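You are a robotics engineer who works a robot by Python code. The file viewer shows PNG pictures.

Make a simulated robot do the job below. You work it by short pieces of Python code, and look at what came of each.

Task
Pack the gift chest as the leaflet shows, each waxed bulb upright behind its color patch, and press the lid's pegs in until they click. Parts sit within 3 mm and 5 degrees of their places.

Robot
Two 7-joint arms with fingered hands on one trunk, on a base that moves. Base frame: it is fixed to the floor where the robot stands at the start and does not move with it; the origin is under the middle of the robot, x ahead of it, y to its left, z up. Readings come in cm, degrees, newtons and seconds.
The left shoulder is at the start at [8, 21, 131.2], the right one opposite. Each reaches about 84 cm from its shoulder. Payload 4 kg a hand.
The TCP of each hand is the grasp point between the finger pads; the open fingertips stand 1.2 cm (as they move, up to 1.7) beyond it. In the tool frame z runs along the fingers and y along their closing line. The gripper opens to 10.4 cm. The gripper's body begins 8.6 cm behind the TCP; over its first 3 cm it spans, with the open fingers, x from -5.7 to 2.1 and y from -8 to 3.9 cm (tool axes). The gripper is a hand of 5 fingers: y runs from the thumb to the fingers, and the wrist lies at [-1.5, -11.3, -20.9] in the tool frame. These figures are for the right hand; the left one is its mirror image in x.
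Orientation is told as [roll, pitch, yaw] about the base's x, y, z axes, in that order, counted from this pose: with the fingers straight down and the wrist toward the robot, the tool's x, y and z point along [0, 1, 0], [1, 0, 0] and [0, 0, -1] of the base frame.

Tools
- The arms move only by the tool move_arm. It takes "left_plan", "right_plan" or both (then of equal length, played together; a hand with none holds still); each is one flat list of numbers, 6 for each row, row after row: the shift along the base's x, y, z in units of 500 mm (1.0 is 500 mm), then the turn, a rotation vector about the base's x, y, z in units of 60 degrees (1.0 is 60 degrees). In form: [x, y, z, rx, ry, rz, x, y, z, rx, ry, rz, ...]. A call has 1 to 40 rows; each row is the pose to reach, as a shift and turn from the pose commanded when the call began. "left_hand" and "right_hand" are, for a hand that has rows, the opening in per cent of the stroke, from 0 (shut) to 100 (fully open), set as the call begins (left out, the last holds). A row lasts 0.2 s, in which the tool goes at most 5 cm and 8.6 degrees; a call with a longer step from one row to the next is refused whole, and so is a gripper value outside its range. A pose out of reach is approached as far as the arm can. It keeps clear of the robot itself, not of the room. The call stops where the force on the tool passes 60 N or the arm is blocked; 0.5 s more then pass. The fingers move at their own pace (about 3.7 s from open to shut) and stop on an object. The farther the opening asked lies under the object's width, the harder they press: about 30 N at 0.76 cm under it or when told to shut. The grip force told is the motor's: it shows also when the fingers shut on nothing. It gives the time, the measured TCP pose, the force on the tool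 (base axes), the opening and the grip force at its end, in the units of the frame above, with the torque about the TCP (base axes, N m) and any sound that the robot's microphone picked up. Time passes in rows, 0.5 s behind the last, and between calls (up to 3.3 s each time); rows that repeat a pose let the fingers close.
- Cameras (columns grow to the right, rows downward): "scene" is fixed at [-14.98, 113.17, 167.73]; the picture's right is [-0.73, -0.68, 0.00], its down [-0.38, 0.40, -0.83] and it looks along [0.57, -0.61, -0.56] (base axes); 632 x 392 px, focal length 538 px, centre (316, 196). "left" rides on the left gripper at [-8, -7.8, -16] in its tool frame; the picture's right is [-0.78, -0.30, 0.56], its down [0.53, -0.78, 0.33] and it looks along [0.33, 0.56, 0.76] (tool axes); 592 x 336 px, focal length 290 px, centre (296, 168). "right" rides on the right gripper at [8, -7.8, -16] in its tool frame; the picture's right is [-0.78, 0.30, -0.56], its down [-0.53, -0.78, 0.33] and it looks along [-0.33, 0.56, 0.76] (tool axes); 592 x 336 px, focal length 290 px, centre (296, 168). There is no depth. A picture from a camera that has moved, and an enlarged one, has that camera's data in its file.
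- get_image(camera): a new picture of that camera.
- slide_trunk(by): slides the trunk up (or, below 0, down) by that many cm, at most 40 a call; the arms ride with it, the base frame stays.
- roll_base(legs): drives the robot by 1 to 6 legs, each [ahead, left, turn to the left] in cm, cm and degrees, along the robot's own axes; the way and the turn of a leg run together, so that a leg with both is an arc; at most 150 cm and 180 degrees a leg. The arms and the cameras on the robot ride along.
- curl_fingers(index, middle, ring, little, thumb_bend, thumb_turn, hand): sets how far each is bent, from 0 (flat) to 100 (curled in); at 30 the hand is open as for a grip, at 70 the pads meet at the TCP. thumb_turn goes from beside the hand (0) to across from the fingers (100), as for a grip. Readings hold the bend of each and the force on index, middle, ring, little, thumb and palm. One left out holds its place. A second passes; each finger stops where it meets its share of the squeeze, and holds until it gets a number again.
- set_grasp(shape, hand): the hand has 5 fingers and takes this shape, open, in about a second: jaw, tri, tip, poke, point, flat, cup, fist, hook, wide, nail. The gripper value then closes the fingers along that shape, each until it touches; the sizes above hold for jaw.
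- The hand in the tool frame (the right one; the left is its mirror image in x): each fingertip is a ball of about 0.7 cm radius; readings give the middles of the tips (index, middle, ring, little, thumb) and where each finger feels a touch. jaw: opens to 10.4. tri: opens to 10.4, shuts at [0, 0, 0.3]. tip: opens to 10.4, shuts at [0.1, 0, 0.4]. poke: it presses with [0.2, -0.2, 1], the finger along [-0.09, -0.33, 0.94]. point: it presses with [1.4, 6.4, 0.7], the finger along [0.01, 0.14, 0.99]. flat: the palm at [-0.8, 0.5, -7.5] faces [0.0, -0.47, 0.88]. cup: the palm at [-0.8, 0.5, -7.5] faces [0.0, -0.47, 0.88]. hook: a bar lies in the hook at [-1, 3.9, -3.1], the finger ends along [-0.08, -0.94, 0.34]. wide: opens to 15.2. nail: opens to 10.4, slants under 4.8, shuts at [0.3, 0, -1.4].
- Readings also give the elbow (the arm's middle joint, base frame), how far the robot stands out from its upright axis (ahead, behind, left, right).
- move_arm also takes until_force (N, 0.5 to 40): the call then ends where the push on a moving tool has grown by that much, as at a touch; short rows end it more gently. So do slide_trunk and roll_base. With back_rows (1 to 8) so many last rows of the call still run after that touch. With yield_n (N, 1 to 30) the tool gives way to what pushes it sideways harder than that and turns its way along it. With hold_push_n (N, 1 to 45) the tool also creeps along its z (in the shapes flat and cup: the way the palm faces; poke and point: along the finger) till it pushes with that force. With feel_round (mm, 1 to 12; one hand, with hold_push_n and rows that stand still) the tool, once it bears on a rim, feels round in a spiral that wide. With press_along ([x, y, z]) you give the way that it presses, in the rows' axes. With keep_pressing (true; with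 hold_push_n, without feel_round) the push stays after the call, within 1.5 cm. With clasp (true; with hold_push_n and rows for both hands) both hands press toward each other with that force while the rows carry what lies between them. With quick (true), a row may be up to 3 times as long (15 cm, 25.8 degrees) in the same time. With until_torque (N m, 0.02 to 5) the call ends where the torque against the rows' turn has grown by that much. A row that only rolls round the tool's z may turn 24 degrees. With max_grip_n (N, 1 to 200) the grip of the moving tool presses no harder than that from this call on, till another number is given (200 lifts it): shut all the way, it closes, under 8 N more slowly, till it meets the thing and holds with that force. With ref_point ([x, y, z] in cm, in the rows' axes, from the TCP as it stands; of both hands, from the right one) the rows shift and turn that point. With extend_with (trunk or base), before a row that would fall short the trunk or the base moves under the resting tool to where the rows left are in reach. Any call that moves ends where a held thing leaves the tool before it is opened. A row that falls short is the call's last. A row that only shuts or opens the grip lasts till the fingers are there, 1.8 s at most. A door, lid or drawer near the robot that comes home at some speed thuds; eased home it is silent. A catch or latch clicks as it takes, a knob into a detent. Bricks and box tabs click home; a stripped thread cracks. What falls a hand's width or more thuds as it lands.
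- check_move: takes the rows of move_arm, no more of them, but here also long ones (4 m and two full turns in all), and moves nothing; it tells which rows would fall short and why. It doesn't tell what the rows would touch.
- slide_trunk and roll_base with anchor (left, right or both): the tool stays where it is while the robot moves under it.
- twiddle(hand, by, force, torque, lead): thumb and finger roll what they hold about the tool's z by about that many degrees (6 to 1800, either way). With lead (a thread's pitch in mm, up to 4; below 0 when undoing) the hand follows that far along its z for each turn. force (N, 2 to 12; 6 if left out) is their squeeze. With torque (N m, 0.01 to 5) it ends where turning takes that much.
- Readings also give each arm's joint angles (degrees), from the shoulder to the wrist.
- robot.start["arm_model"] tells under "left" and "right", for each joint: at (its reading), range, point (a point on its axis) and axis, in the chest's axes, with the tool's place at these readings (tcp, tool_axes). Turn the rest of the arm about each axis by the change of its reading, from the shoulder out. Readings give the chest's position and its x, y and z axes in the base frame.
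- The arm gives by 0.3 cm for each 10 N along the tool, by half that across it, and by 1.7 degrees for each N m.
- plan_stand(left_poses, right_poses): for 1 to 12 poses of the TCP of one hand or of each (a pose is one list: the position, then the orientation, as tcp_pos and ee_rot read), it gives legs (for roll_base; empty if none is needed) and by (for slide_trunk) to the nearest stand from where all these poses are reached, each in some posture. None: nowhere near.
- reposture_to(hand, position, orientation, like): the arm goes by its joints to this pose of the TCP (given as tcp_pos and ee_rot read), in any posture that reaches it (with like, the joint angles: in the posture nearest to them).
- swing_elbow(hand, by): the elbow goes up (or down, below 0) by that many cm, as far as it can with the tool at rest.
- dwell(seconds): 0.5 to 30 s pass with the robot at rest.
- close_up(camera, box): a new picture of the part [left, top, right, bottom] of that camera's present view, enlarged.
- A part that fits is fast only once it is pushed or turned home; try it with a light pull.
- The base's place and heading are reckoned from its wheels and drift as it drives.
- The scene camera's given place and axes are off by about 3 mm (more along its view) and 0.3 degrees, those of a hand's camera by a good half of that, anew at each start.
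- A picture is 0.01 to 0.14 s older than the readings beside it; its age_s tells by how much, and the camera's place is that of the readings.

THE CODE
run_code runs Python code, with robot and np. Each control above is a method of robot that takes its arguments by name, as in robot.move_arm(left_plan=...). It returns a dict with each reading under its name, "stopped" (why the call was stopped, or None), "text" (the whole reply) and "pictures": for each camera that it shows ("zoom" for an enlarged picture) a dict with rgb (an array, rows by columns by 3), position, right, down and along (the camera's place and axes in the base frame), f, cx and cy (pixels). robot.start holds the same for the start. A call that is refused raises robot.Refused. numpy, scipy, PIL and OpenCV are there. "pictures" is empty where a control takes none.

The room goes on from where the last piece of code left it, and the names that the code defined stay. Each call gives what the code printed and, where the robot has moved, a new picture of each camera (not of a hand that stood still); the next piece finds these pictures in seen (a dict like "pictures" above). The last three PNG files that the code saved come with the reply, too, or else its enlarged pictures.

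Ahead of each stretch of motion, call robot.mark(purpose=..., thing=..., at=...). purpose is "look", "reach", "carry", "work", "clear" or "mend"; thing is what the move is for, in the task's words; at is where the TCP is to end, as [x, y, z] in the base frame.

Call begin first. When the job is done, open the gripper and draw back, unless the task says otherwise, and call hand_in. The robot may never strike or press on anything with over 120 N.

Request:
begin()

```text
The code runs in /workdir/runs/start0.
t: 0.0
left_tcp_pos: [49.79, 24.62, 111.92]
left_ee_rot: [0.0, 0.1, 0.0]
left_ft_force: [0.2, 0.4, -0.5]
left_moment: [0.0, 0.03, 0.01]
left_finger_gap: 10.38
left_finger_force: 0.1
left_shape: jaw
left_bend: [30.0, 30.0, 30.0, 30.0, 30.0, 97.0]
left_finger forces: [0.0, 0.0, 0.0, 0.0, 0.1, 0.0]
left_fingertips: [[-0.62, 5.78, 0.28], [1.08, 5.89, 0.46], [2.79, 5.94, -0.05], [4.3, 5.68, -1.89], [0.01, -5.91, 0.19]]
left_joint angles: [14.1, 37.8, -5.5, 111.2, 9.2, -111.7, -2.4]
left_elbow: [24.3, 25.23, 106.14]
right_tcp_pos: [41.19, -11.35, 108.28]
right_ee_rot: [-0.1, 0.1, 0.0]
right_ft_force: [0.3, -0.7, -0.4]
right_moment: [0.0, 0.01, -0.01]
right_finger_gap: 10.35
right_finger_force: 0.0
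right_shape: jaw
right_bend: [30.0, 30.0, 30.0, 30.0, 30.0, 97.0]
right_finger forces: [0.0, 0.1, 0.1, 0.1, 0.0, 0.1]
right_fingertips: [[0.6, 5.75, 0.27], [-1.13, 5.89, 0.4], [-2.86, 5.92, -0.05], [-4.18, 5.69, -1.91], [0.0, -5.94, 0.17]]
right_joint angles: [-14.6, 22.0, -6.4, 127.2, -11.2, -113.6, 13.4]
right_elbow: [17.17, -18.78, 102.65]
trunk travel left (down, up): [-68.7, 15.3]
robot x, y, heading: [0.15, 0.14, 0.0]
stands out: [57.4, 27.0, 30.9, 28.8]
chest position: [0.34, 0.08, 131.05]
chest axes: [[1.0, 0.0, -0.0023], [0.0, 1.0, -0.0004], [0.0023, 0.0004, 1.0]]
at 0 s; pictures: scene, right, left
```

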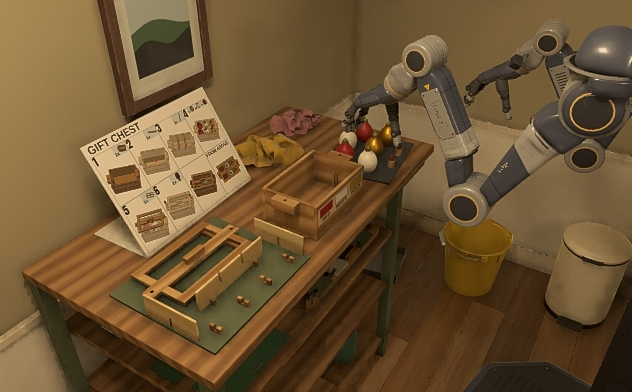

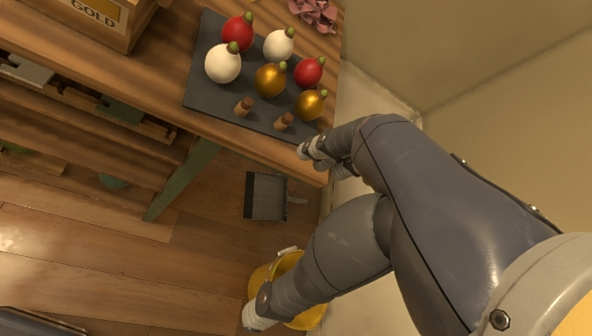

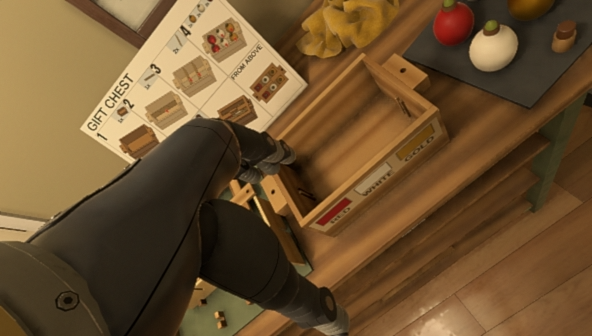

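```python
from PIL import Image
import json
def save(p,name): Image.fromarray(p['rgb']).save(name)
def zoom(cam,box,name=None):
    r=robot.close_up(camera=cam,box=box)
    p=r['pictures']['zoom']
    if name: save(p,name)
    return p
z1=zoom('scene',[75,80,255,260],'z1.png')
z2=zoom('scene',[100,200,320,360],'z2.png')
z3=zoom('scene',[250,100,430,250],'z3.png')
print(z1['rgb'].shape, {k:v for k,v in z1.items() if k!='rgb'})
print(robot.start.keys())
print(robot.start['arm_model'])
```

```text
(392, 632, 3) {'position': array([-14.98, 113.17, 167.73]), 'right': array([-0.7289, -0.6846,  0.    ]), 'down': array([-0.3799,  0.4046, -0.8318]), 'along': array([ 0.5695, -0.6064, -0.555 ]), 'f': 1172.7, 'cx': 644.8, 'cy': 252.6, 'age_s': 0.044}
dict_keys(['stopped', 'text', 't', 'left_tcp_pos', 'left_ee_rot', 'left_ft_force', 'left_moment', 'left_finger_gap', 'left_finger_force', 'left_shape', 'left_bend', 'left_finger forces', 'left_fingertips', 'left_joint angles', 'left_elbow', 'right_tcp_pos', 'right_ee_rot', 'right_ft_force', 'right_moment', 'right_finger_gap', 'right_finger_force', 'right_shape', 'right_bend', 'right_finger forces', 'right_fingertips', 'right_joint angles', 'right_elbow', 'trunk travel left (down, up)', 'robot x, y, heading', 'stands out', 'chest position', 'chest axes', 'pictures', 'arm_model'])
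{'left': {'at': [14.09, 37.81, -5.46, 111.19, 9.21, -111.71, -2.38], 'range': [[-107.0, 107.0], [-66.0, 124.0], [-147.0, 147.0], [2.0, 147.0], [-164.0, 164.0], [-115.0, 115.0], [-172.0, 172.0]], 'point': [[7.68, 20.95, 7.04], [7.7, 20.95, 0.04], [13.07, 22.3, -7.06], [24.02, 25.24, -24.85], [27.3, 25.26, -15.6], [37.82, 26.03, 1.85], [42.05, 26.04, -3.72]], 'axis': [[-0.0023, -0.0004, 1.0], [0.2435, -0.9699, 0.0002], [-0.5964, -0.1496, 0.7886], [0.1696, -0.9838, -0.0584], [-0.5159, -0.0381, -0.8558], [0.033, -0.9992, 0.0246], [-0.6045, -0.0004, 0.7966]], 'slides': [False, False, False, False, False, False, False], 'tcp': [49.24, 24.54, -19.03], 'tool_axes': [[0.0, 1.0, 0.0004], [1.0, 0.0, 0.0034], [0.0034, 0.0004, -1.0]]}, 'right': {'at': [-14.6, 21.96, -6.36, 127.23, -11.22, -113.65, 13.42], 'range': [[-107.0, 107.0], [-66.0, 124.0], [-147.0, 147.0], [2.0, 147.0], [-164.0, 164.0], [-115.0, 115.0], [-172.0, 172.0]], 'point': [[7.68, -21.05, 7.02], [7.7, -21.05, 0.02], [10.98, -20.2, -8.32], [16.89, -18.89, -28.53], [19.75, -17.41, -19.26], [29.28, -13.06, -1.76], [33.51, -13.07, -7.33]], 'axis': [[0.0023, 0.0004, -1.0], [0.252, -0.9677, 0.0002], [0.364, 0.0946, -0.9266], [0.3498, -0.9359, 0.0419], [0.4671, 0.2129, 0.8582], [0.185, -0.9726, 0.1406], [0.6047, -0.0001, -0.7965]], 'slides': [False, False, False, False, False, False, False], 'tcp': [40.7, -11.57, -22.64], 'tool_axes': [[-0.0002, 1.0, -0.0002], [1.0, 0.0002, 0.0036], [0.0036, -0.0002, -1.0]]}}
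at 0 s; pictures: z1.png, z2.png, z3.png
```

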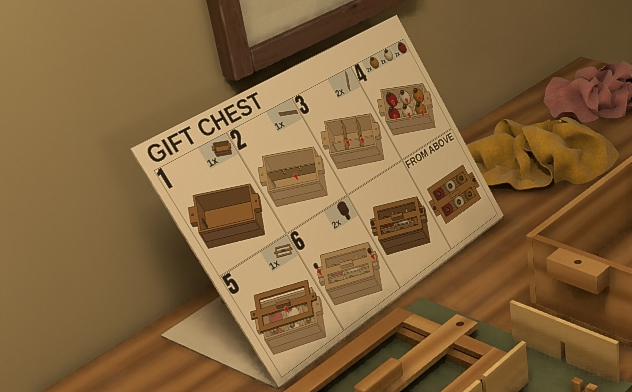

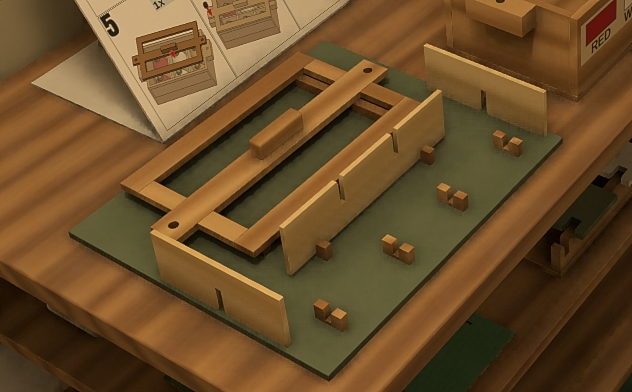

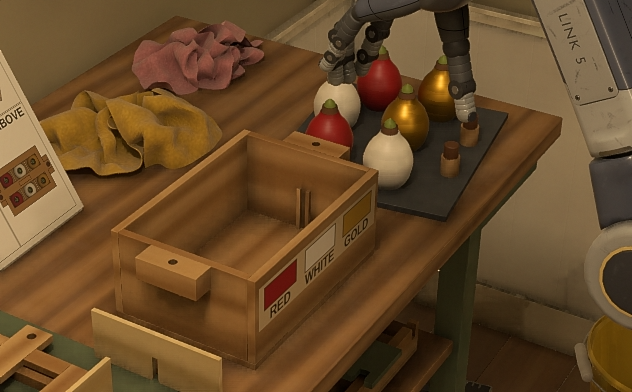

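```python
z1=zoom('scene',[85,125,190,200],'z1.png')
z2=zoom('scene',[150,95,245,165],'z2.png')
z3=zoom('scene',[115,170,215,245],'z3.png')
```

```text
at 0 s; pictures: z1.png, z2.png, z3.png
```

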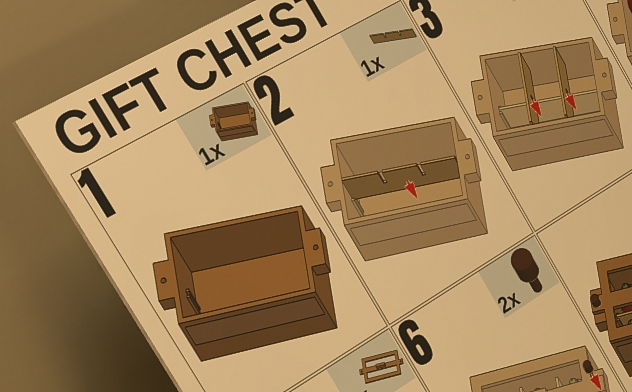

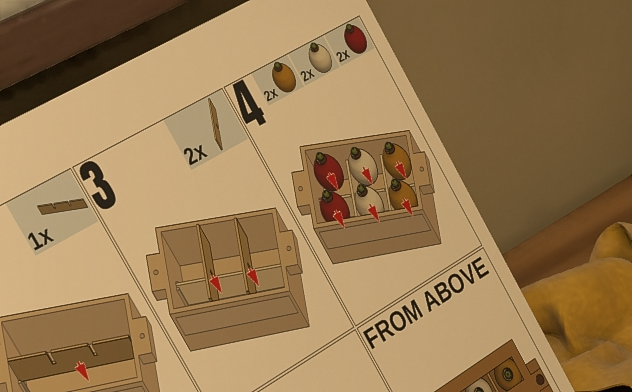

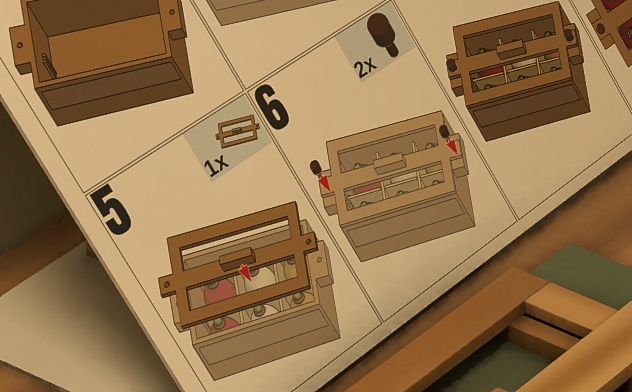

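```python
z1=zoom('left',[100,50,230,170],'z1.png')
z2=zoom('left',[170,0,310,125],'z2.png')
z3=zoom('scene',[180,140,255,205],'z3.png')
```

```text
at 0 s; pictures: z1.png, z2.png, z3.png
```

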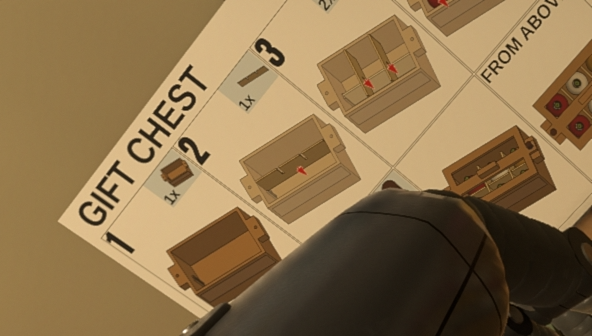

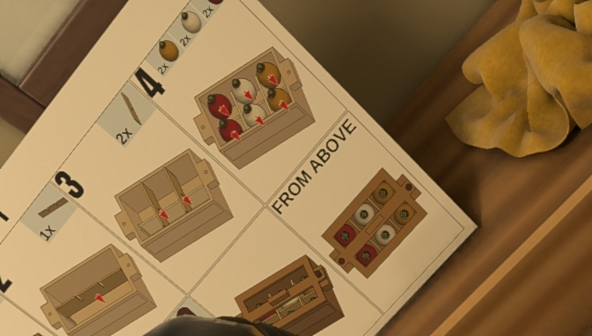

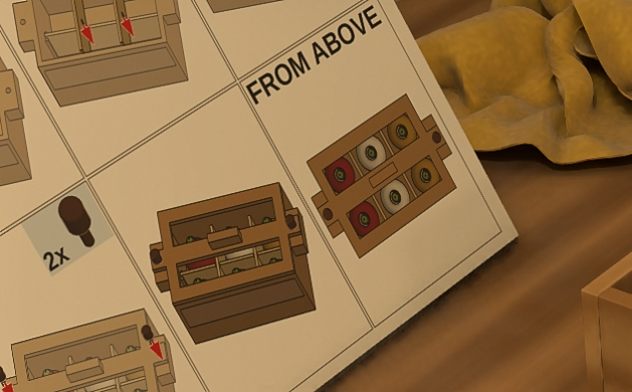

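```python
import cv2, pickle
def ray(p,u,v):
    d=np.array(p['along'])+np.array(p['right'])*(u-p['cx'])/p['f']+np.array(p['down'])*(v-p['cy'])/p['f']
    return np.array(p['position'],float), d/np.linalg.norm(d)
def onz(p,u,v,z):
    o,d=ray(p,u,v); return o+d*(z-o[2])/d[2]
def proj(p,X):
    X=np.array(X,float)-np.array(p['position'])
    a=X@np.array(p['along'])
    return np.stack([p['cx']+p['f']*(X@np.array(p['right']))/a, p['cy']+p['f']*(X@np.array(p['down']))/a],-1)
def tri(*obs):
    A=np.zeros((3,3));b=np.zeros(3);rs=[]
    for p,u,v in obs:
        o,d=ray(p,u,v);M=np.eye(3)-np.outer(d,d);A+=M;b+=M@o;rs.append((o,M))
    X=np.linalg.solve(A,b)
    return X,[float(np.linalg.norm(M@(X-o))) for o,M in rs]
def up(p,k=2):
    q=dict(p); q['rgb']=cv2.resize(p['rgb'],None,fx=k,fy=k,interpolation=cv2.INTER_CUBIC)
    q['f']=p['f']*k; q['cx']=p['cx']*k; q['cy']=p['cy']*k
    return q
def bright(p,g=0.7):
    q=dict(p); q['rgb']=(255*(p['rgb']/255.)**g).astype(np.uint8); return q
np.set_printoptions(precision=2,suppress=True)
S0=robot.start['pictures']
cS=up(zoom('scene',[245,140,385,245]));save(bright(cS),'a.png')
cL=up(zoom('left',[235,40,475,245]));save(bright(cL),'b.png')
cR=up(zoom('right',[0,0,340,170]));save(bright(cR),'c.png')
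for k in S0: print(k,{a:b for a,b in S0[k].items() if a!='rgb'})
for p in (cS,cL,cR): print({a:b for a,b in p.items() if a!='rgb'})
```

```text
scene {'position': array([-14.98, 113.17, 167.73]), 'right': array([-0.73, -0.68,  0.  ]), 'down': array([-0.38,  0.4 , -0.83]), 'along': array([ 0.57, -0.61, -0.56]), 'f': 538.5, 'cx': 316.0, 'cy': 196.0, 'age_s': 0.044}
right {'position': array([ 33.48,  -3.48, 124.31]), 'right': array([ 0.3 , -0.78,  0.56]), 'down': array([-0.78, -0.54, -0.33]), 'along': array([ 0.55, -0.33, -0.76]), 'f': 290.4, 'cx': 296.0, 'cy': 168.0, 'age_s': 0.039}
left {'position': array([ 42.14,  16.69, 127.82]), 'right': array([-0.3 , -0.78, -0.56]), 'down': array([-0.78,  0.53, -0.33]), 'along': array([ 0.55,  0.33, -0.76]), 'f': 290.4, 'cx': 296.0, 'cy': 168.0, 'age_s': 0.026}
{'position': array([-14.98, 113.17, 167.73]), 'right': array([-0.73, -0.68,  0.  ]), 'down': array([-0.38,  0.4 , -0.83]), 'along': array([ 0.57, -0.61, -0.56]), 'f': 4020.8, 'cx': 639.4, 'cy': 418.2, 'age_s': 0.044}
{'position': array([ 42.14,  16.69, 127.82]), 'right': array([-0.3 , -0.78, -0.56]), 'down': array([-0.78,  0.53, -0.33]), 'along': array([ 0.55,  0.33, -0.76]), 'f': 952.0, 'cx': 398.6, 'cy': 419.6, 'age_s': 0.026}
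{'position': array([ 33.48,  -3.48, 124.31]), 'right': array([ 0.3 , -0.78,  0.56]), 'down': array([-0.78, -0.54, -0.33]), 'along': array([ 0.55, -0.33, -0.76]), 'f': 1011.2, 'cx': 1030.8, 'cy': 585.0, 'age_s': 0.039}
at 0 s; pictures: a.png, b.png, c.png
```

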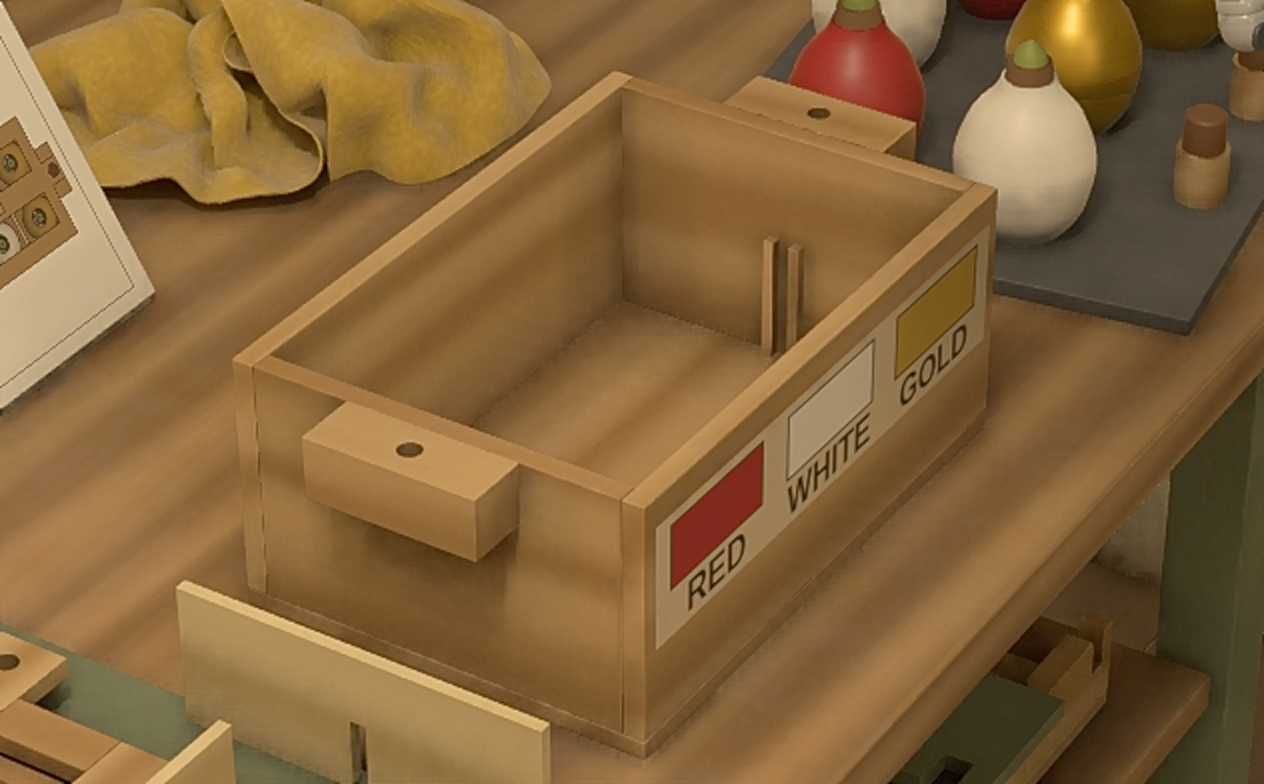

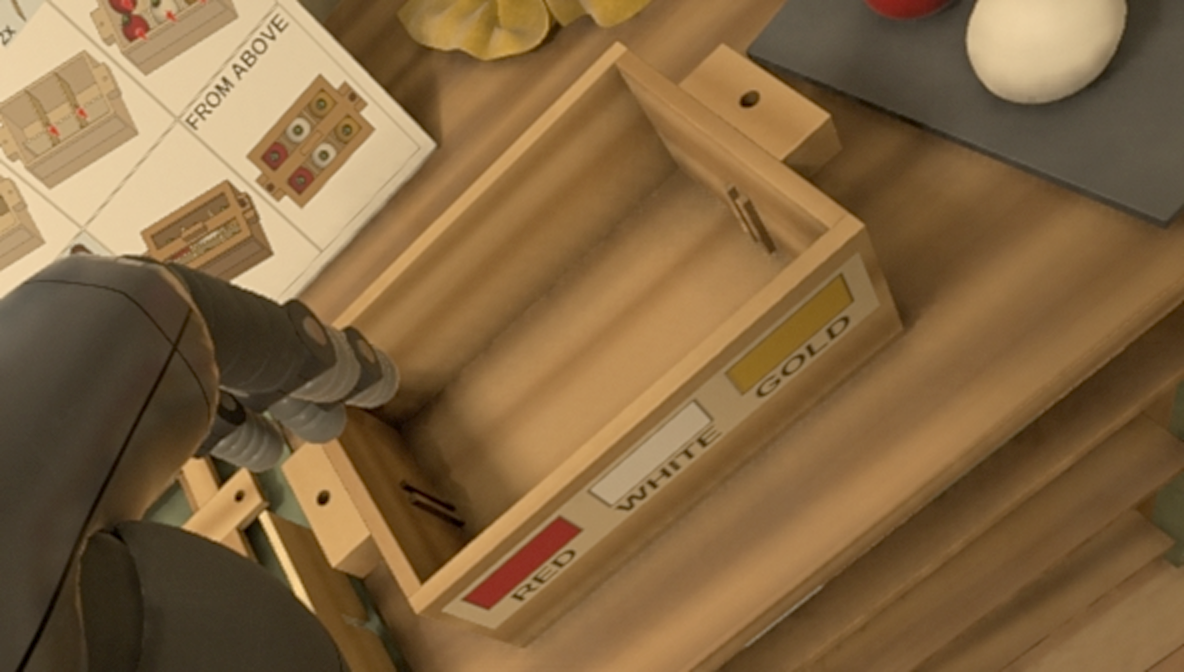

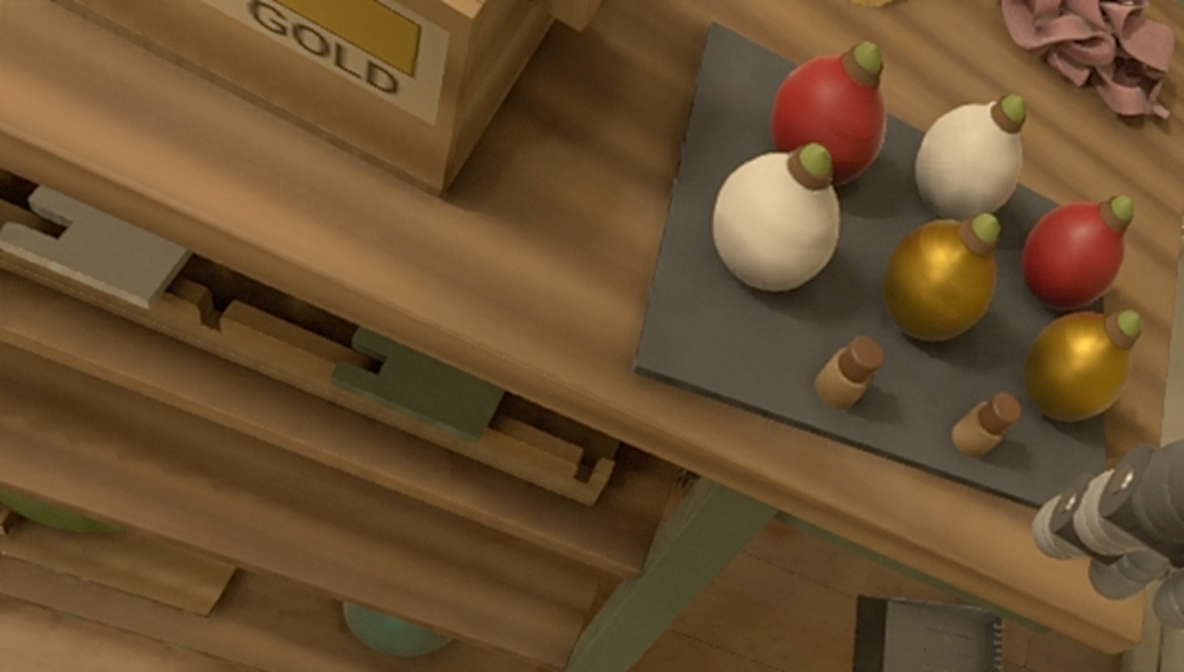

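```python
pts={
'holeL':[(cS,409,450),(cL,323,498)],
'holeR':[(cS,818.5,113),(cL,749.5,99)],
'topFL':[(cS,644,509),(cL,415,613)],
'topFR':[(cS,997,189),(cL,864,225),(cR,472,16)],
'topBR':[(cS,614,71),(cL,617,41)],
'botFR':[(cS,984,424),(cL,903,331),(cR,441,197)],
'botFL':[(cS,645,759),(cL,522,647)],
'matFL':[(cS,1189,324),(cL,1166,220),(cR,636,367)],
'whiteTip':[(cS,1031,40),(cR,818,152)],
'peg1':[(cS,1207,115),(cR,866,354)],
'guideRb':[(cS,771,238),(cL,732,188)],
'guideRf':[(cS,795,246),(cL,745,200)],
}
for k,o in pts.items(): print(k,*tri(*o))
tS=up(zoom('scene',[105,205,315,360]));save(bright(tS),'a.png')
tL=up(zoom('left',[160,160,340,336]));save(bright(tL),'b.png')
bS=up(zoom('scene',[325,110,425,190]));save(bright(bS),'c.png')
```

```text
holeL [66.54 37.59 92.47] [0.0021004523953487082, 0.0021004523953349727]
holeR [71.31 11.3  92.65] [0.062372817827054346, 0.0623728178270486]
topFL [58.55 34.75 92.51] [0.07755953651751167, 0.07755953651748966]
topFR [63.09 10.86 92.45] [0.06575130735300011, 0.21398426629052225, 0.18801863023484033]
topBR [79.34 14.1  92.53] [0.08734113457278099, 0.0873411345727848]
botFR [63.17 10.85 82.04] [0.12793025275449205, 0.21077220800213153, 0.1970946055317137]
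botFL [58.56 34.74 82.13] [0.12172855054092256, 0.1217285505409121]
matFL [61.18  0.48 82.57] [0.1048090515307914, 0.22138884340370005, 0.1593447917530206]
whiteTip [70.63 -0.88 91.19] [0.1097936086809678, 0.10979360868096752]
peg1 [66.58 -7.65 86.64] [0.010904159431793818, 0.010904159431789573]
guideRb [71.39 13.68 88.05] [0.1604273871160032, 0.1604273871160054]
guideRf [70.31 13.55 88.11] [0.13361123417415485, 0.13361123417414242]
at 0 s; pictures: a.png, b.png, c.png
```

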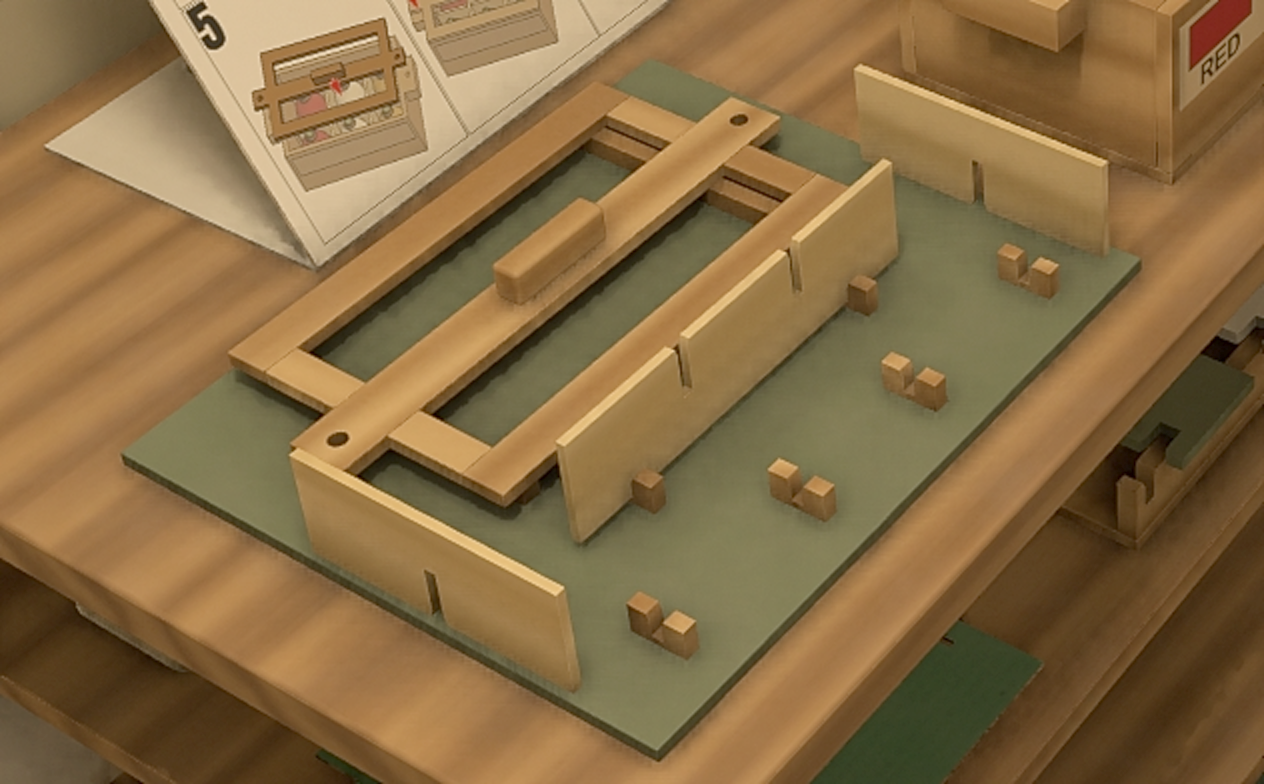

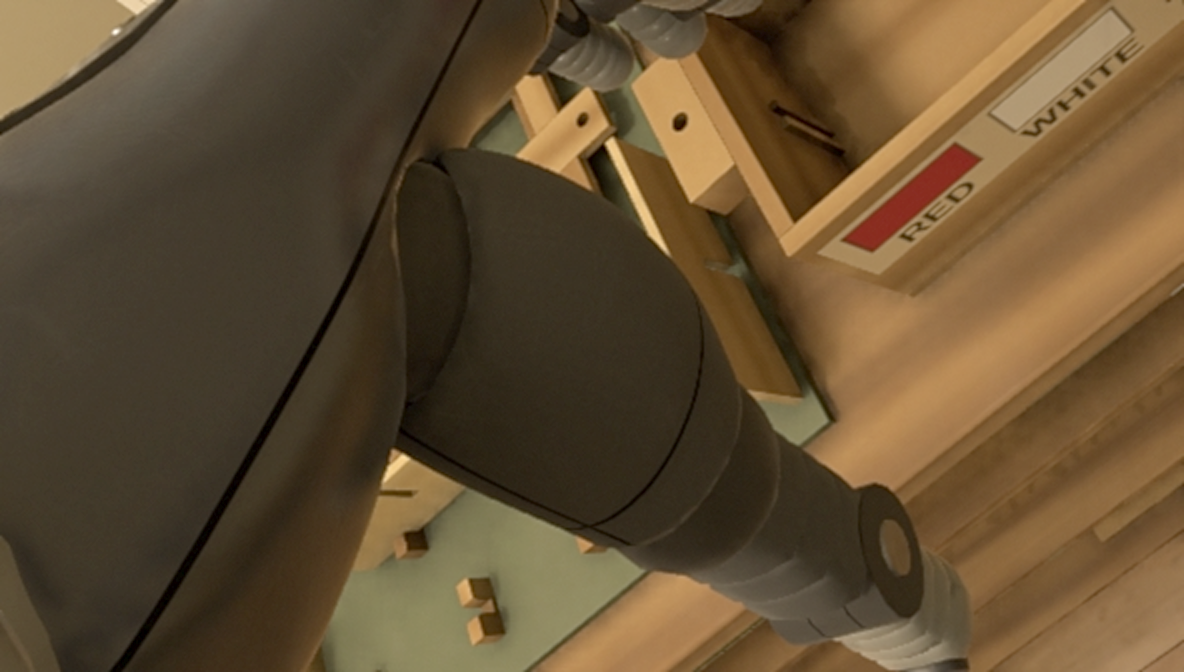

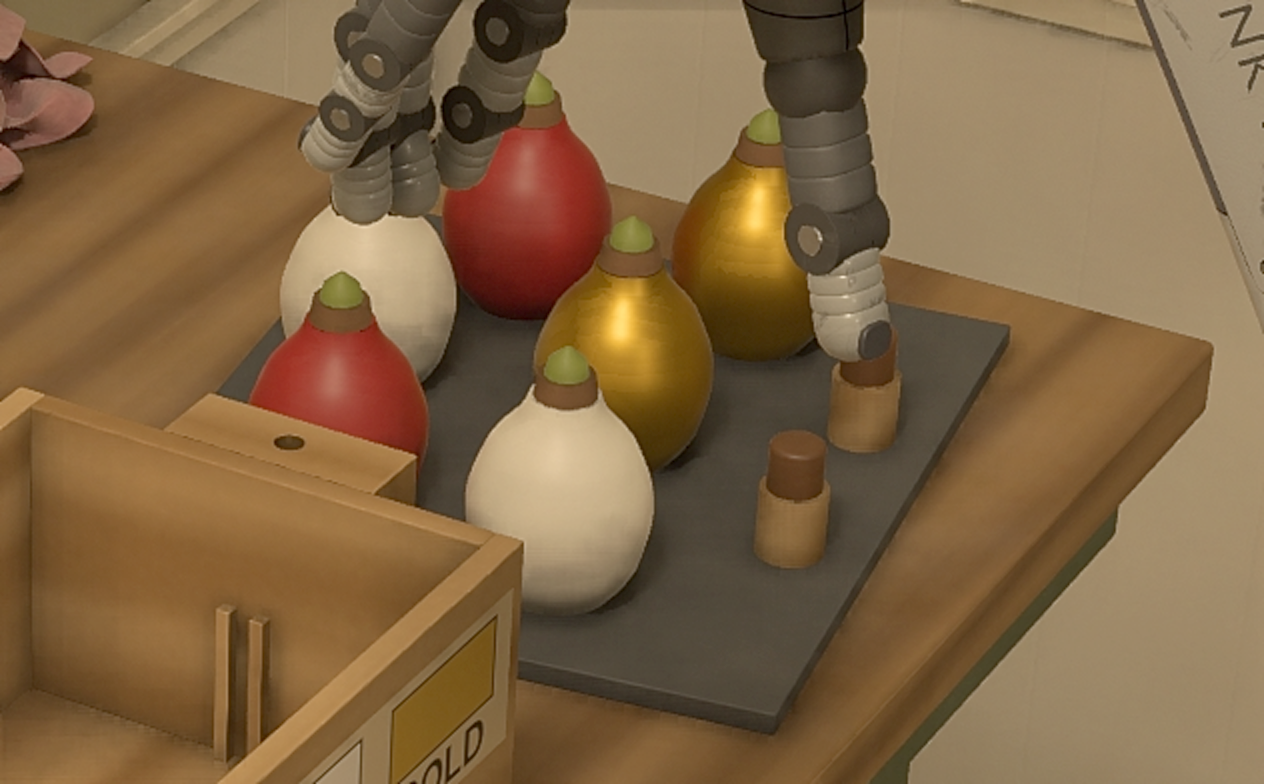

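```python
d1S=up(zoom('scene',[135,280,215,345]));save(bright(d1S),'a.png')
dLS=up(zoom('scene',[180,230,280,315]));save(bright(dLS),'b.png')
d2S=up(zoom('scene',[220,205,320,265]));save(bright(d2S),'c.png')
```

```text
at 0 s; pictures: a.png, b.png, c.png
```

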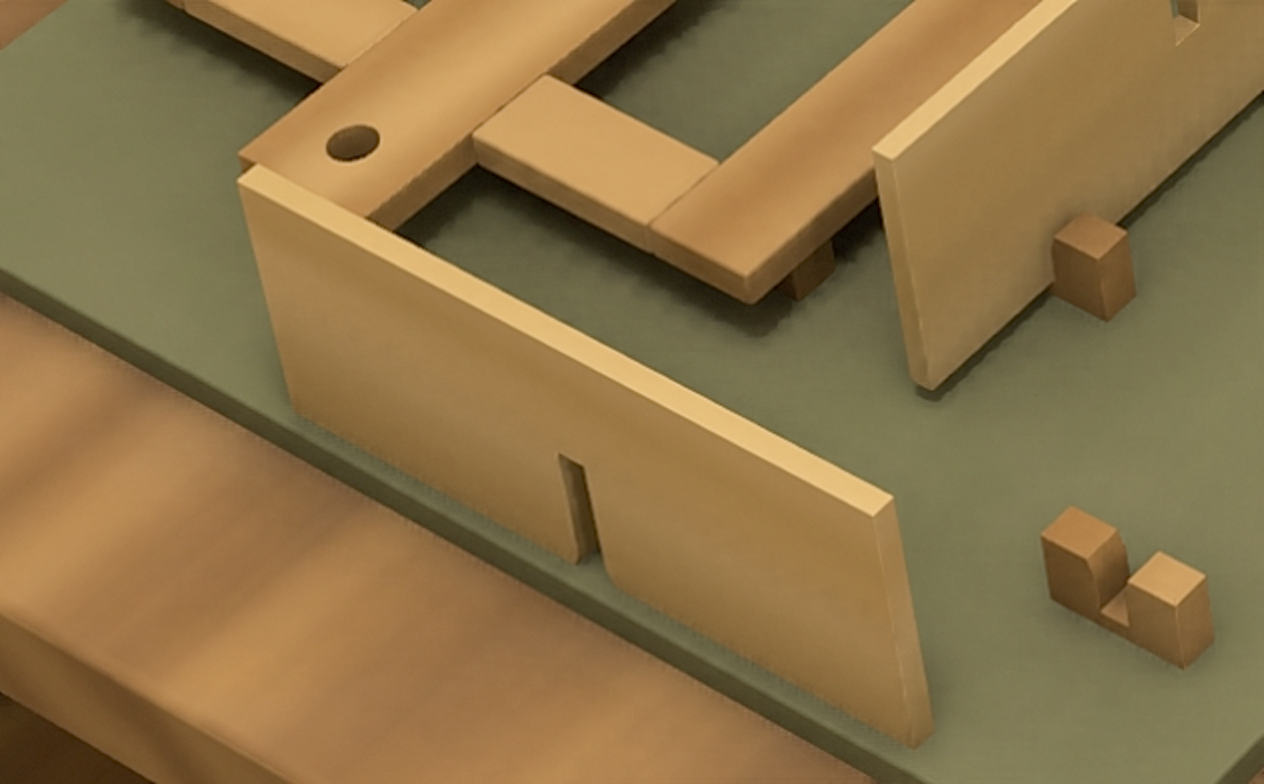

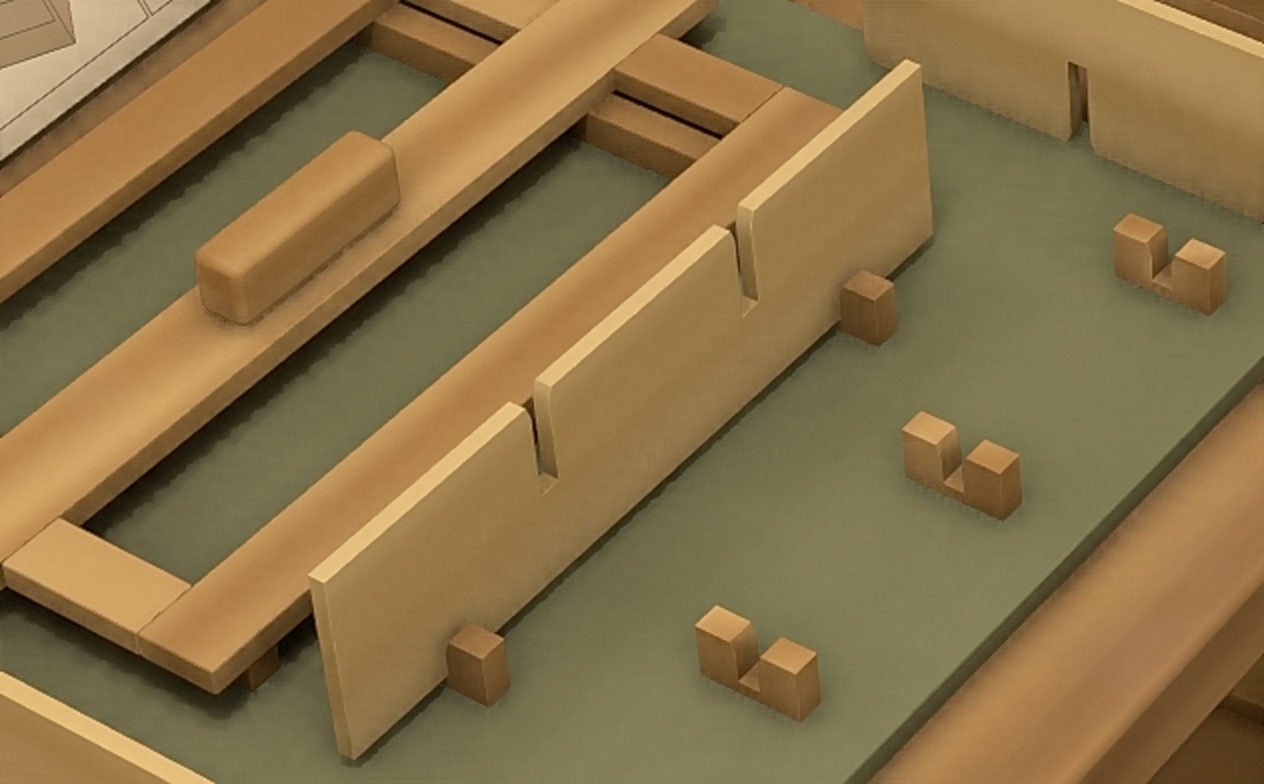

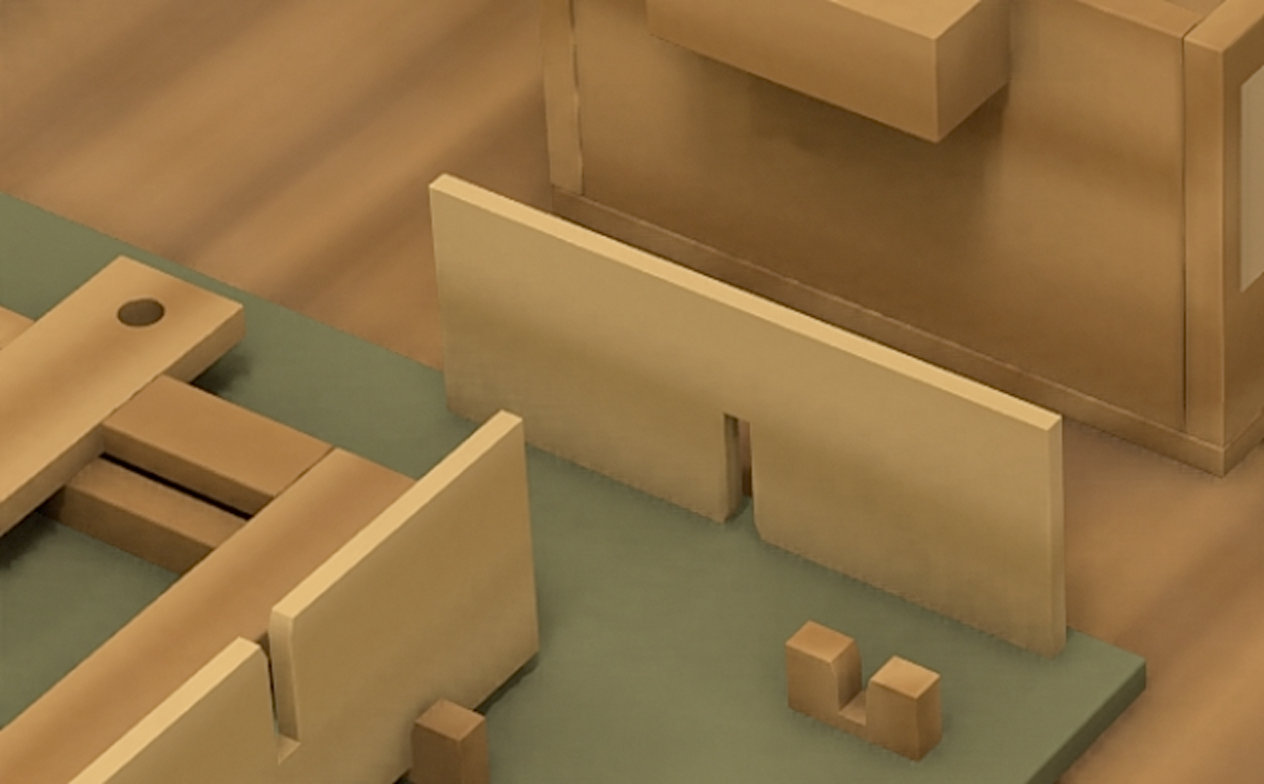

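```python
print('lid hole R',*tri((d2S,141,312),(tL,582,120)))
print('d2 top back (right face)',*tri((d2S,444,174),(tL,617,138)))
print('mat corner',*tri((d2S,1145,659),(tL,833,420)))
zm=82.55
def vert(p,bot,top,z0):
    B=onz(p,*bot,z0); o,d=ray(p,*top)
    t=((B-o)[:2]@d[:2])/(d[:2]@d[:2]); return B,o+t*d
print('d1 front',vert(d1S,(916,748),(874,517),zm),'back',vert(d1S,(294,413),(237,181),zm))
print('d2 front',vert(d2S,(1052,658),(1048,430),zm),'back',vert(d2S,(447,409),(429,186),zm))
print('dL left',vert(dLS,(357,760),(325,584),zm+.3),'right',vert(dLS,(934,235),(921,66),zm+.3))
for zt in (87.7,87.9):
  print(zt)
  for n,p,q in [('d1',d1S,[(237,181),(259,163),(894,497),(874,517)]),('d2',d2S,[(429,186),(444,174),(1062,417),(1048,430)]),('dL',dLS,[(308,576),(325,584),(921,66),(907,60)])]:
    P=np.array([onz(p,*a,zt+(0.3 if n=='dL' else 0)) for a in q]); a=(P[0]+P[1])/2;b=(P[2]+P[3])/2
    print(n,a,b,'c',(a+b)/2,'len',np.linalg.norm(a-b),'th',np.linalg.norm(P[0]-P[1]),np.linalg.norm(P[2]-P[3]),'ang',np.degrees(np.arctan2(*(a-b)[1::-1])))
for z in (84.3,84.5): 
    a=onz(d1S,353,143,z);b=onz(d2S,141,312,z);print(a,b,np.linalg.norm(a-b),np.degrees(np.arctan2(*(a-b)[1::-1])))
print('table corners',[onz(S0['scene'],*a,82.05) for a in [(22,272),(214,387),(434,146),(287,107)]])
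print('leaflet',onz(tS,317,266,82.05),onz(cS,155,297,82.05),onz(tS,47,147,82.05),tri((S0['scene'],80,148),(S0['left'],81,129)))
```

```text
lid hole R [75.71 48.17 84.71] [0.008039717250782931, 0.00803971725077924]
d2 top back (right face) [70.93 43.91 88.17] [0.08996990187846197, 0.08996990187847242]
mat corner [55.24 40.34 82.61] [0.007904761283011723, 0.0079047612829906]
d1 front (array([53.28, 75.26, 82.55]), array([53.28, 75.27, 88.09])) back (array([67.57, 78.22, 82.55]), array([67.57, 78.22, 88.2 ]))
d2 front (array([56.61, 41.5 , 82.55]), array([56.61, 41.5 , 88.14])) back (array([71.  , 44.32, 82.55]), array([71.  , 44.32, 88.14]))
dL left (array([59.43, 70.23, 82.85]), array([59.46, 70.28, 88.46])) right (array([63.7 , 48.35, 82.85]), array([63.72, 48.37, 88.51]))
87.7
d1 [68.15 77.74 87.7 ] [53.68 74.84 87.7 ] c [60.91 76.29 87.7 ] len 14.755790446204676 th 0.517068010697238 0.5034453959089011 ang 11.339074416147742
d2 [71.52 43.7  87.7 ] [57.05 40.87 87.7 ] c [64.29 42.29 87.7 ] len 14.75050615241332 th 0.4826847143887552 0.47506602029826234 ang 11.066984627713971
dL [60.13 70.08 88.  ] [64.45 47.99 88.  ] c [62.29 59.04 88.  ] len 22.50865000865629 th 0.5062966226603698 0.4603367745866448 ang 101.04466810378878
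87.9
d1 [67.94 77.83 87.9 ] [53.51 74.94 87.9 ] c [60.72 76.39 87.9 ] len 14.718914798457076 th 0.5157758252400362 0.5021872542222693 ang 11.33907441614781
d2 [71.31 43.88 87.9 ] [56.87 41.05 87.9 ] c [64.09 42.46 87.9 ] len 14.713643710448027 th 0.48147845495006886 0.4738788004549702 ang 11.06698462771392
dL [59.95 70.19 88.2 ] [64.25 48.15 88.2 ] c [62.1  59.17 88.2 ] len 22.452187823760624 th 0.5050265947595753 0.45918203540542624 ang 101.04466810378881
[70.94 74.52 84.3 ] [76.14 47.86 84.3 ] 27.164055442756972 101.04484751544159
[70.73 74.61 84.5 ] [75.92 48.01 84.5 ] 27.098937246801672 101.04484751544159
table corners [array([101.47,  90.8 ,  82.05]), array([42.76, 79.58, 82.05]), array([ 64.83, -29.22,  82.05]), array([122.83, -17.43,  82.05])]
leaflet [84.36 67.55 82.05] [93.15 26.49 82.05] [102.65  71.85  82.05] (array([ 99.01,  70.87, 108.19]), [0.1239949556702893, 0.1239949556703122])
at 0 s; pictures: none, as the robot has not moved
```

```python
from scipy.spatial.transform import Rotation as Rot
from scipy.optimize import least_squares
R0=np.array([[0,1,0],[1,0,0],[0,0,-1.]]).T
def Rz(a): return Rot.from_euler('z',a,degrees=True).as_matrix()
def Rtool(rpy): return Rot.from_euler('xyz',rpy,degrees=True).as_matrix()@R0
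AM=robot.start['arm_model']
def fk(h,q):
    m=AM[h]; R=np.eye(3); t=np.zeros(3); pts=[]
    for i in range(7):
        p=np.array(m['point'][i]); a=np.array(m['axis'][i]); a/=np.linalg.norm(a)
        pts.append(R@p+t)
        Ri=Rot.from_rotvec(a*np.radians(q[i]-m['at'][i])).as_matrix()
        t=t+R@(p-Ri@p); R=R@Ri
    return R@np.array(m['tcp'])+t, R@np.array(m['tool_axes']).T, np.array(pts)
def ik(h,P,rpy,stand,q0=None):
    x,y,hd,zc=stand; Rb=Rz(hd); c=np.array([x,y,zc])
    Pl=Rb.T@(np.array(P)-c); Rl=Rb.T@Rtool(rpy)
    m=AM[h]; lo,hi=np.array(m['range']).T
    q0=np.array(m['at']) if q0 is None else q0
    def f(q):
        p,R,_=fk(h,q); return np.r_[p-Pl,30*Rot.from_matrix(R@Rl.T).as_rotvec(),0.002*(q-q0), 0.1*((q-(lo+hi)/2)/((hi-lo)/2))**6]
    s=least_squares(f,np.clip(q0,lo+1,hi-1),bounds=(lo,hi))
    p,R,pp=fk(h,s.x)
    return s.x,np.linalg.norm(s.fun[:6]),pp@Rb.T+c
TH=11.0
def T(u,v,z): return Rz(TH)@np.array([u,v,z])
def Ti(P): return Rz(-TH)@np.array(P)
LP={'long':([61.85,59.35,87.3],11),'longUp':([68.9,24.45,100],11),'longIn':([68.9,24.45,87.3],11),'cR':([63.85,42.65,87],-79),'cL':([60.5,76.5,87],-79),'cLup':([60.5,76.5,99],-79),'cIn':([69.6,20.7,87.3],-79),'cUp':([69.6,20.7,100],-79),'lid':([73.1,61.4,86],11)}
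RP={'b1':([70.6,-.9,90],11),'b6':([81,-15,90],11),'b6y':([81,-15,90],60),'bUp':([70.6,-.9,103],11),'in1':([71,32.5,90],11),'in1y':([71,32.5,90],60),'in6up':([66.5,16.4,103],11),'peg':([66.6,-7.6,86],11),'hole':([66.5,37.6,96],11)}
for u,v,zc in [(20,26,131),(22,27,131),(22,27,136)]:
    b=T(u,v,0); st=(b[0],b[1],11,zc); print('stand',st)
    for h,PP in (('left',LP),('right',RP)):
        for k,(P,yw) in PP.items():
            q,e,pp=ik(h,P,[0,0,yw],st); print(' ',h,k,round(e,2),np.round(q),'elbow',np.round(Ti(pp[3])))
print(robot.plan_stand(left_poses=[list(P)+[0,0,y] for P,y in LP.values()],right_poses=[list(P)+[0,0,y] for P,y in RP.values()])['text'])
```

```text
stand (np.float64(14.671509789163117), np.float64(29.33848667717016), 11, 131)
  left long 0.0 [ 10.  11. -10.  89.   2. -63.  -0.] elbow [ 31.  48. 101.]
  left longUp 0.0 [-34.  48. -22.  63. -12. -86.  52.] elbow [ 46.  36. 110.]
  left longIn 0.0 [-36.  42. -24.  48. -16. -67.  60.] elbow [ 43.  37. 107.]
  left cR 0.0 [ -2.  34. -10.  58.  42. -85. -81.] elbow [ 43.  47. 105.]
  left cL 0.05 [  30.   66.    7.    2.   24.  -89. -127.] elbow [ 51.  60. 117.]
  left cLup 0.0 [  32.   62.   -7.   33.   40. -111. -111.] elbow [ 49.  61. 115.]
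  left cIn 0.01 [-32.  59.   3.  16.  34. -60. -73.] elbow [ 49.  34. 114.]
  left cUp 0.0 [-30.  60.  -6.  39.  36. -78. -57.] elbow [ 49.  35. 114.]
  left lid 0.0 [  6.  33.  -9.  58.   4. -53.   2.] elbow [ 42.  49. 105.]
  right b1 0.0 [ 22.  20.  17.  84.  17. -74. -40.] elbow [ 36.   2. 102.]
  right b6 0.0 [ 40.  52.  14.  34.  19. -62. -56.] elbow [ 45.  -9. 111.]
  right b6y 3.97 [  46.   71.   21.    2.   17.  -75. -106.] elbow [ 48. -14. 119.]
  right bUp 0.0 [ 24.  32.  14.  96.  15. -96. -32.] elbow [ 41.  -0. 105.]
  right in1 0.0 [-14.  23.  -6.  79. -10. -67.  21.] elbow [ 37.   7. 103.]
  right in1y 0.0 [ -6.  29.   0.  71.  26. -73. -46.] elbow [ 40.   6. 104.]
  right in6up 0.0 [  2.  21.   5. 112.   2. -96.  -6.] elbow [ 36.   5. 102.]
  right peg 0.0 [ 30.  18.  22.  79.  23. -73. -55.] elbow [ 35.   2. 102.]
  right hole 0.0 [-21.  26.  -9.  88. -14. -81.  29.] elbow [ 38.   9. 103.]
stand (np.float64(16.4439551606819), np.float64(30.70173185137092), 11, 131)
  left long 0.0 [  9.   7. -10.  93.   1. -63.   1.] elbow [ 32.  49. 101.]
  left longUp 0.0 [-36.  47. -23.  65. -13. -88.  54.] elbow [ 47.  36. 109.]
  left longIn 0.0 [-37.  41. -25.  50. -16. -69.  63.] elbow [ 45.  38. 107.]
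  left cR 0.0 [ -2.  30. -12.  63.  42. -85. -78.] elbow [ 43.  48. 104.]
  left cL 0.0 [  31.   55.   -1.   23.   32.  -98. -122.] elbow [ 50.  60. 112.]
  left cLup 0.0 [  35.   57.  -13.   43.   47. -113. -106.] elbow [ 49.  62. 113.]
  left cIn 0.0 [-34.  54.  -1.  25.  36. -61. -68.] elbow [ 49.  35. 112.]
  left cUp 0.0 [-31.  57.  -9.  44.  37. -79. -53.] elbow [ 51.  36. 113.]
  left lid 0.0 [  6.  29. -10.  64.   2. -55.   4.] elbow [ 42.  50. 104.]
  right b1 0.0 [ 23.  18.  19.  87.  19. -76. -43.] elbow [ 37.   4. 102.]
  right b6 0.0 [ 42.  51.  15.  37.  19. -65. -58.] elbow [ 47.  -8. 111.]
  right b6y 3.5 [  48.   71.   21.    2.   17.  -76. -107.] elbow [ 49. -14. 119.]
  right bUp 0.0 [ 26.  30.  15.  98.  16. -98. -35.] elbow [ 42.   0. 104.]
  right in1 0.0 [-13.  19.  -5.  85. -10. -68.  20.] elbow [ 37.   8. 102.]
  right in1y 0.0 [ -4.  25.   1.  76.  26. -75. -46.] elbow [ 41.   7. 103.]
  right in6up 0.0 [  3.  18.   6. 116.   4. -97.  -8.] elbow [ 37.   6. 102.]
  right peg 0.0 [ 32.  17.  24.  81.  24. -75. -58.] elbow [ 36.   3. 102.]
  right hole 0.0 [-21.  22. -10.  93. -14. -83.  28.] elbow [ 39.   9. 102.]
stand (np.float64(16.4439551606819), np.float64(30.70173185137092), 11, 136)
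  left long 0.0 [  9.   6. -10.  85.   0. -53.   1.] elbow [ 31.  48. 106.]
  left longUp 0.0 [-36.  44. -24.  61. -14. -81.  57.] elbow [ 46.  37. 113.]
  left longIn 0.0 [-39.  41. -25.  40. -18. -61.  68.] elbow [ 44.  37. 112.]
  left cR 0.0 [ -4.  30. -10.  54.  42. -78. -84.] elbow [ 43.  47. 109.]
  left cL 0.15 [  30.   61.    7.    2.   24.  -85. -130.] elbow [ 52.  61. 120.]
  left cLup 0.0 [  33.   54.   -7.   38.   40. -108. -112.] elbow [ 49.  61. 117.]
  left cIn 0.03 [-34.  61.  12.   3.  30. -49. -80.] elbow [ 50.  33. 120.]
  left cUp 0.0 [-31.  55.  -7.  39.  37. -72. -58.] elbow [ 50.  36. 117.]
  left lid 0.0 [  5.  28. -10.  55.   2. -46.   4.] elbow [ 42.  49. 109.]
  right b1 0.0 [ 23.  16.  19.  80.  21. -67. -46.] elbow [ 36.   4. 107.]
  right b6 0.01 [ 43.  51.  16.  26.  21. -56. -64.] elbow [ 46.  -9. 116.]
  right b6y 4.9 [  48.   66.   21.    2.   17.  -71. -110.] elbow [ 48. -13. 122.]
  right bUp 0.0 [ 25.  24.  17.  95.  17. -90. -38.] elbow [ 40.   2. 108.]
  right in1 0.0 [-13.  17.  -6.  77. -11. -59.  22.] elbow [ 36.   7. 107.]
  right in1y 0.0 [ -5.  23.   1.  69.  27. -67. -50.] elbow [ 40.   7. 108.]
  right in6up 0.0 [  2.  10.   7. 112.   4. -86.  -8.] elbow [ 33.   6. 106.]
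  right peg 0.0 [ 32.  16.  24.  72.  26. -67. -63.] elbow [ 36.   3. 107.]
  right hole 0.0 [-20.  18. -10.  88. -15. -74.  31.] elbow [ 37.   8. 107.]
legs: [[22.5, 22.5, 0.0]]
by: -20.0
at 0 s; pictures: scene
```

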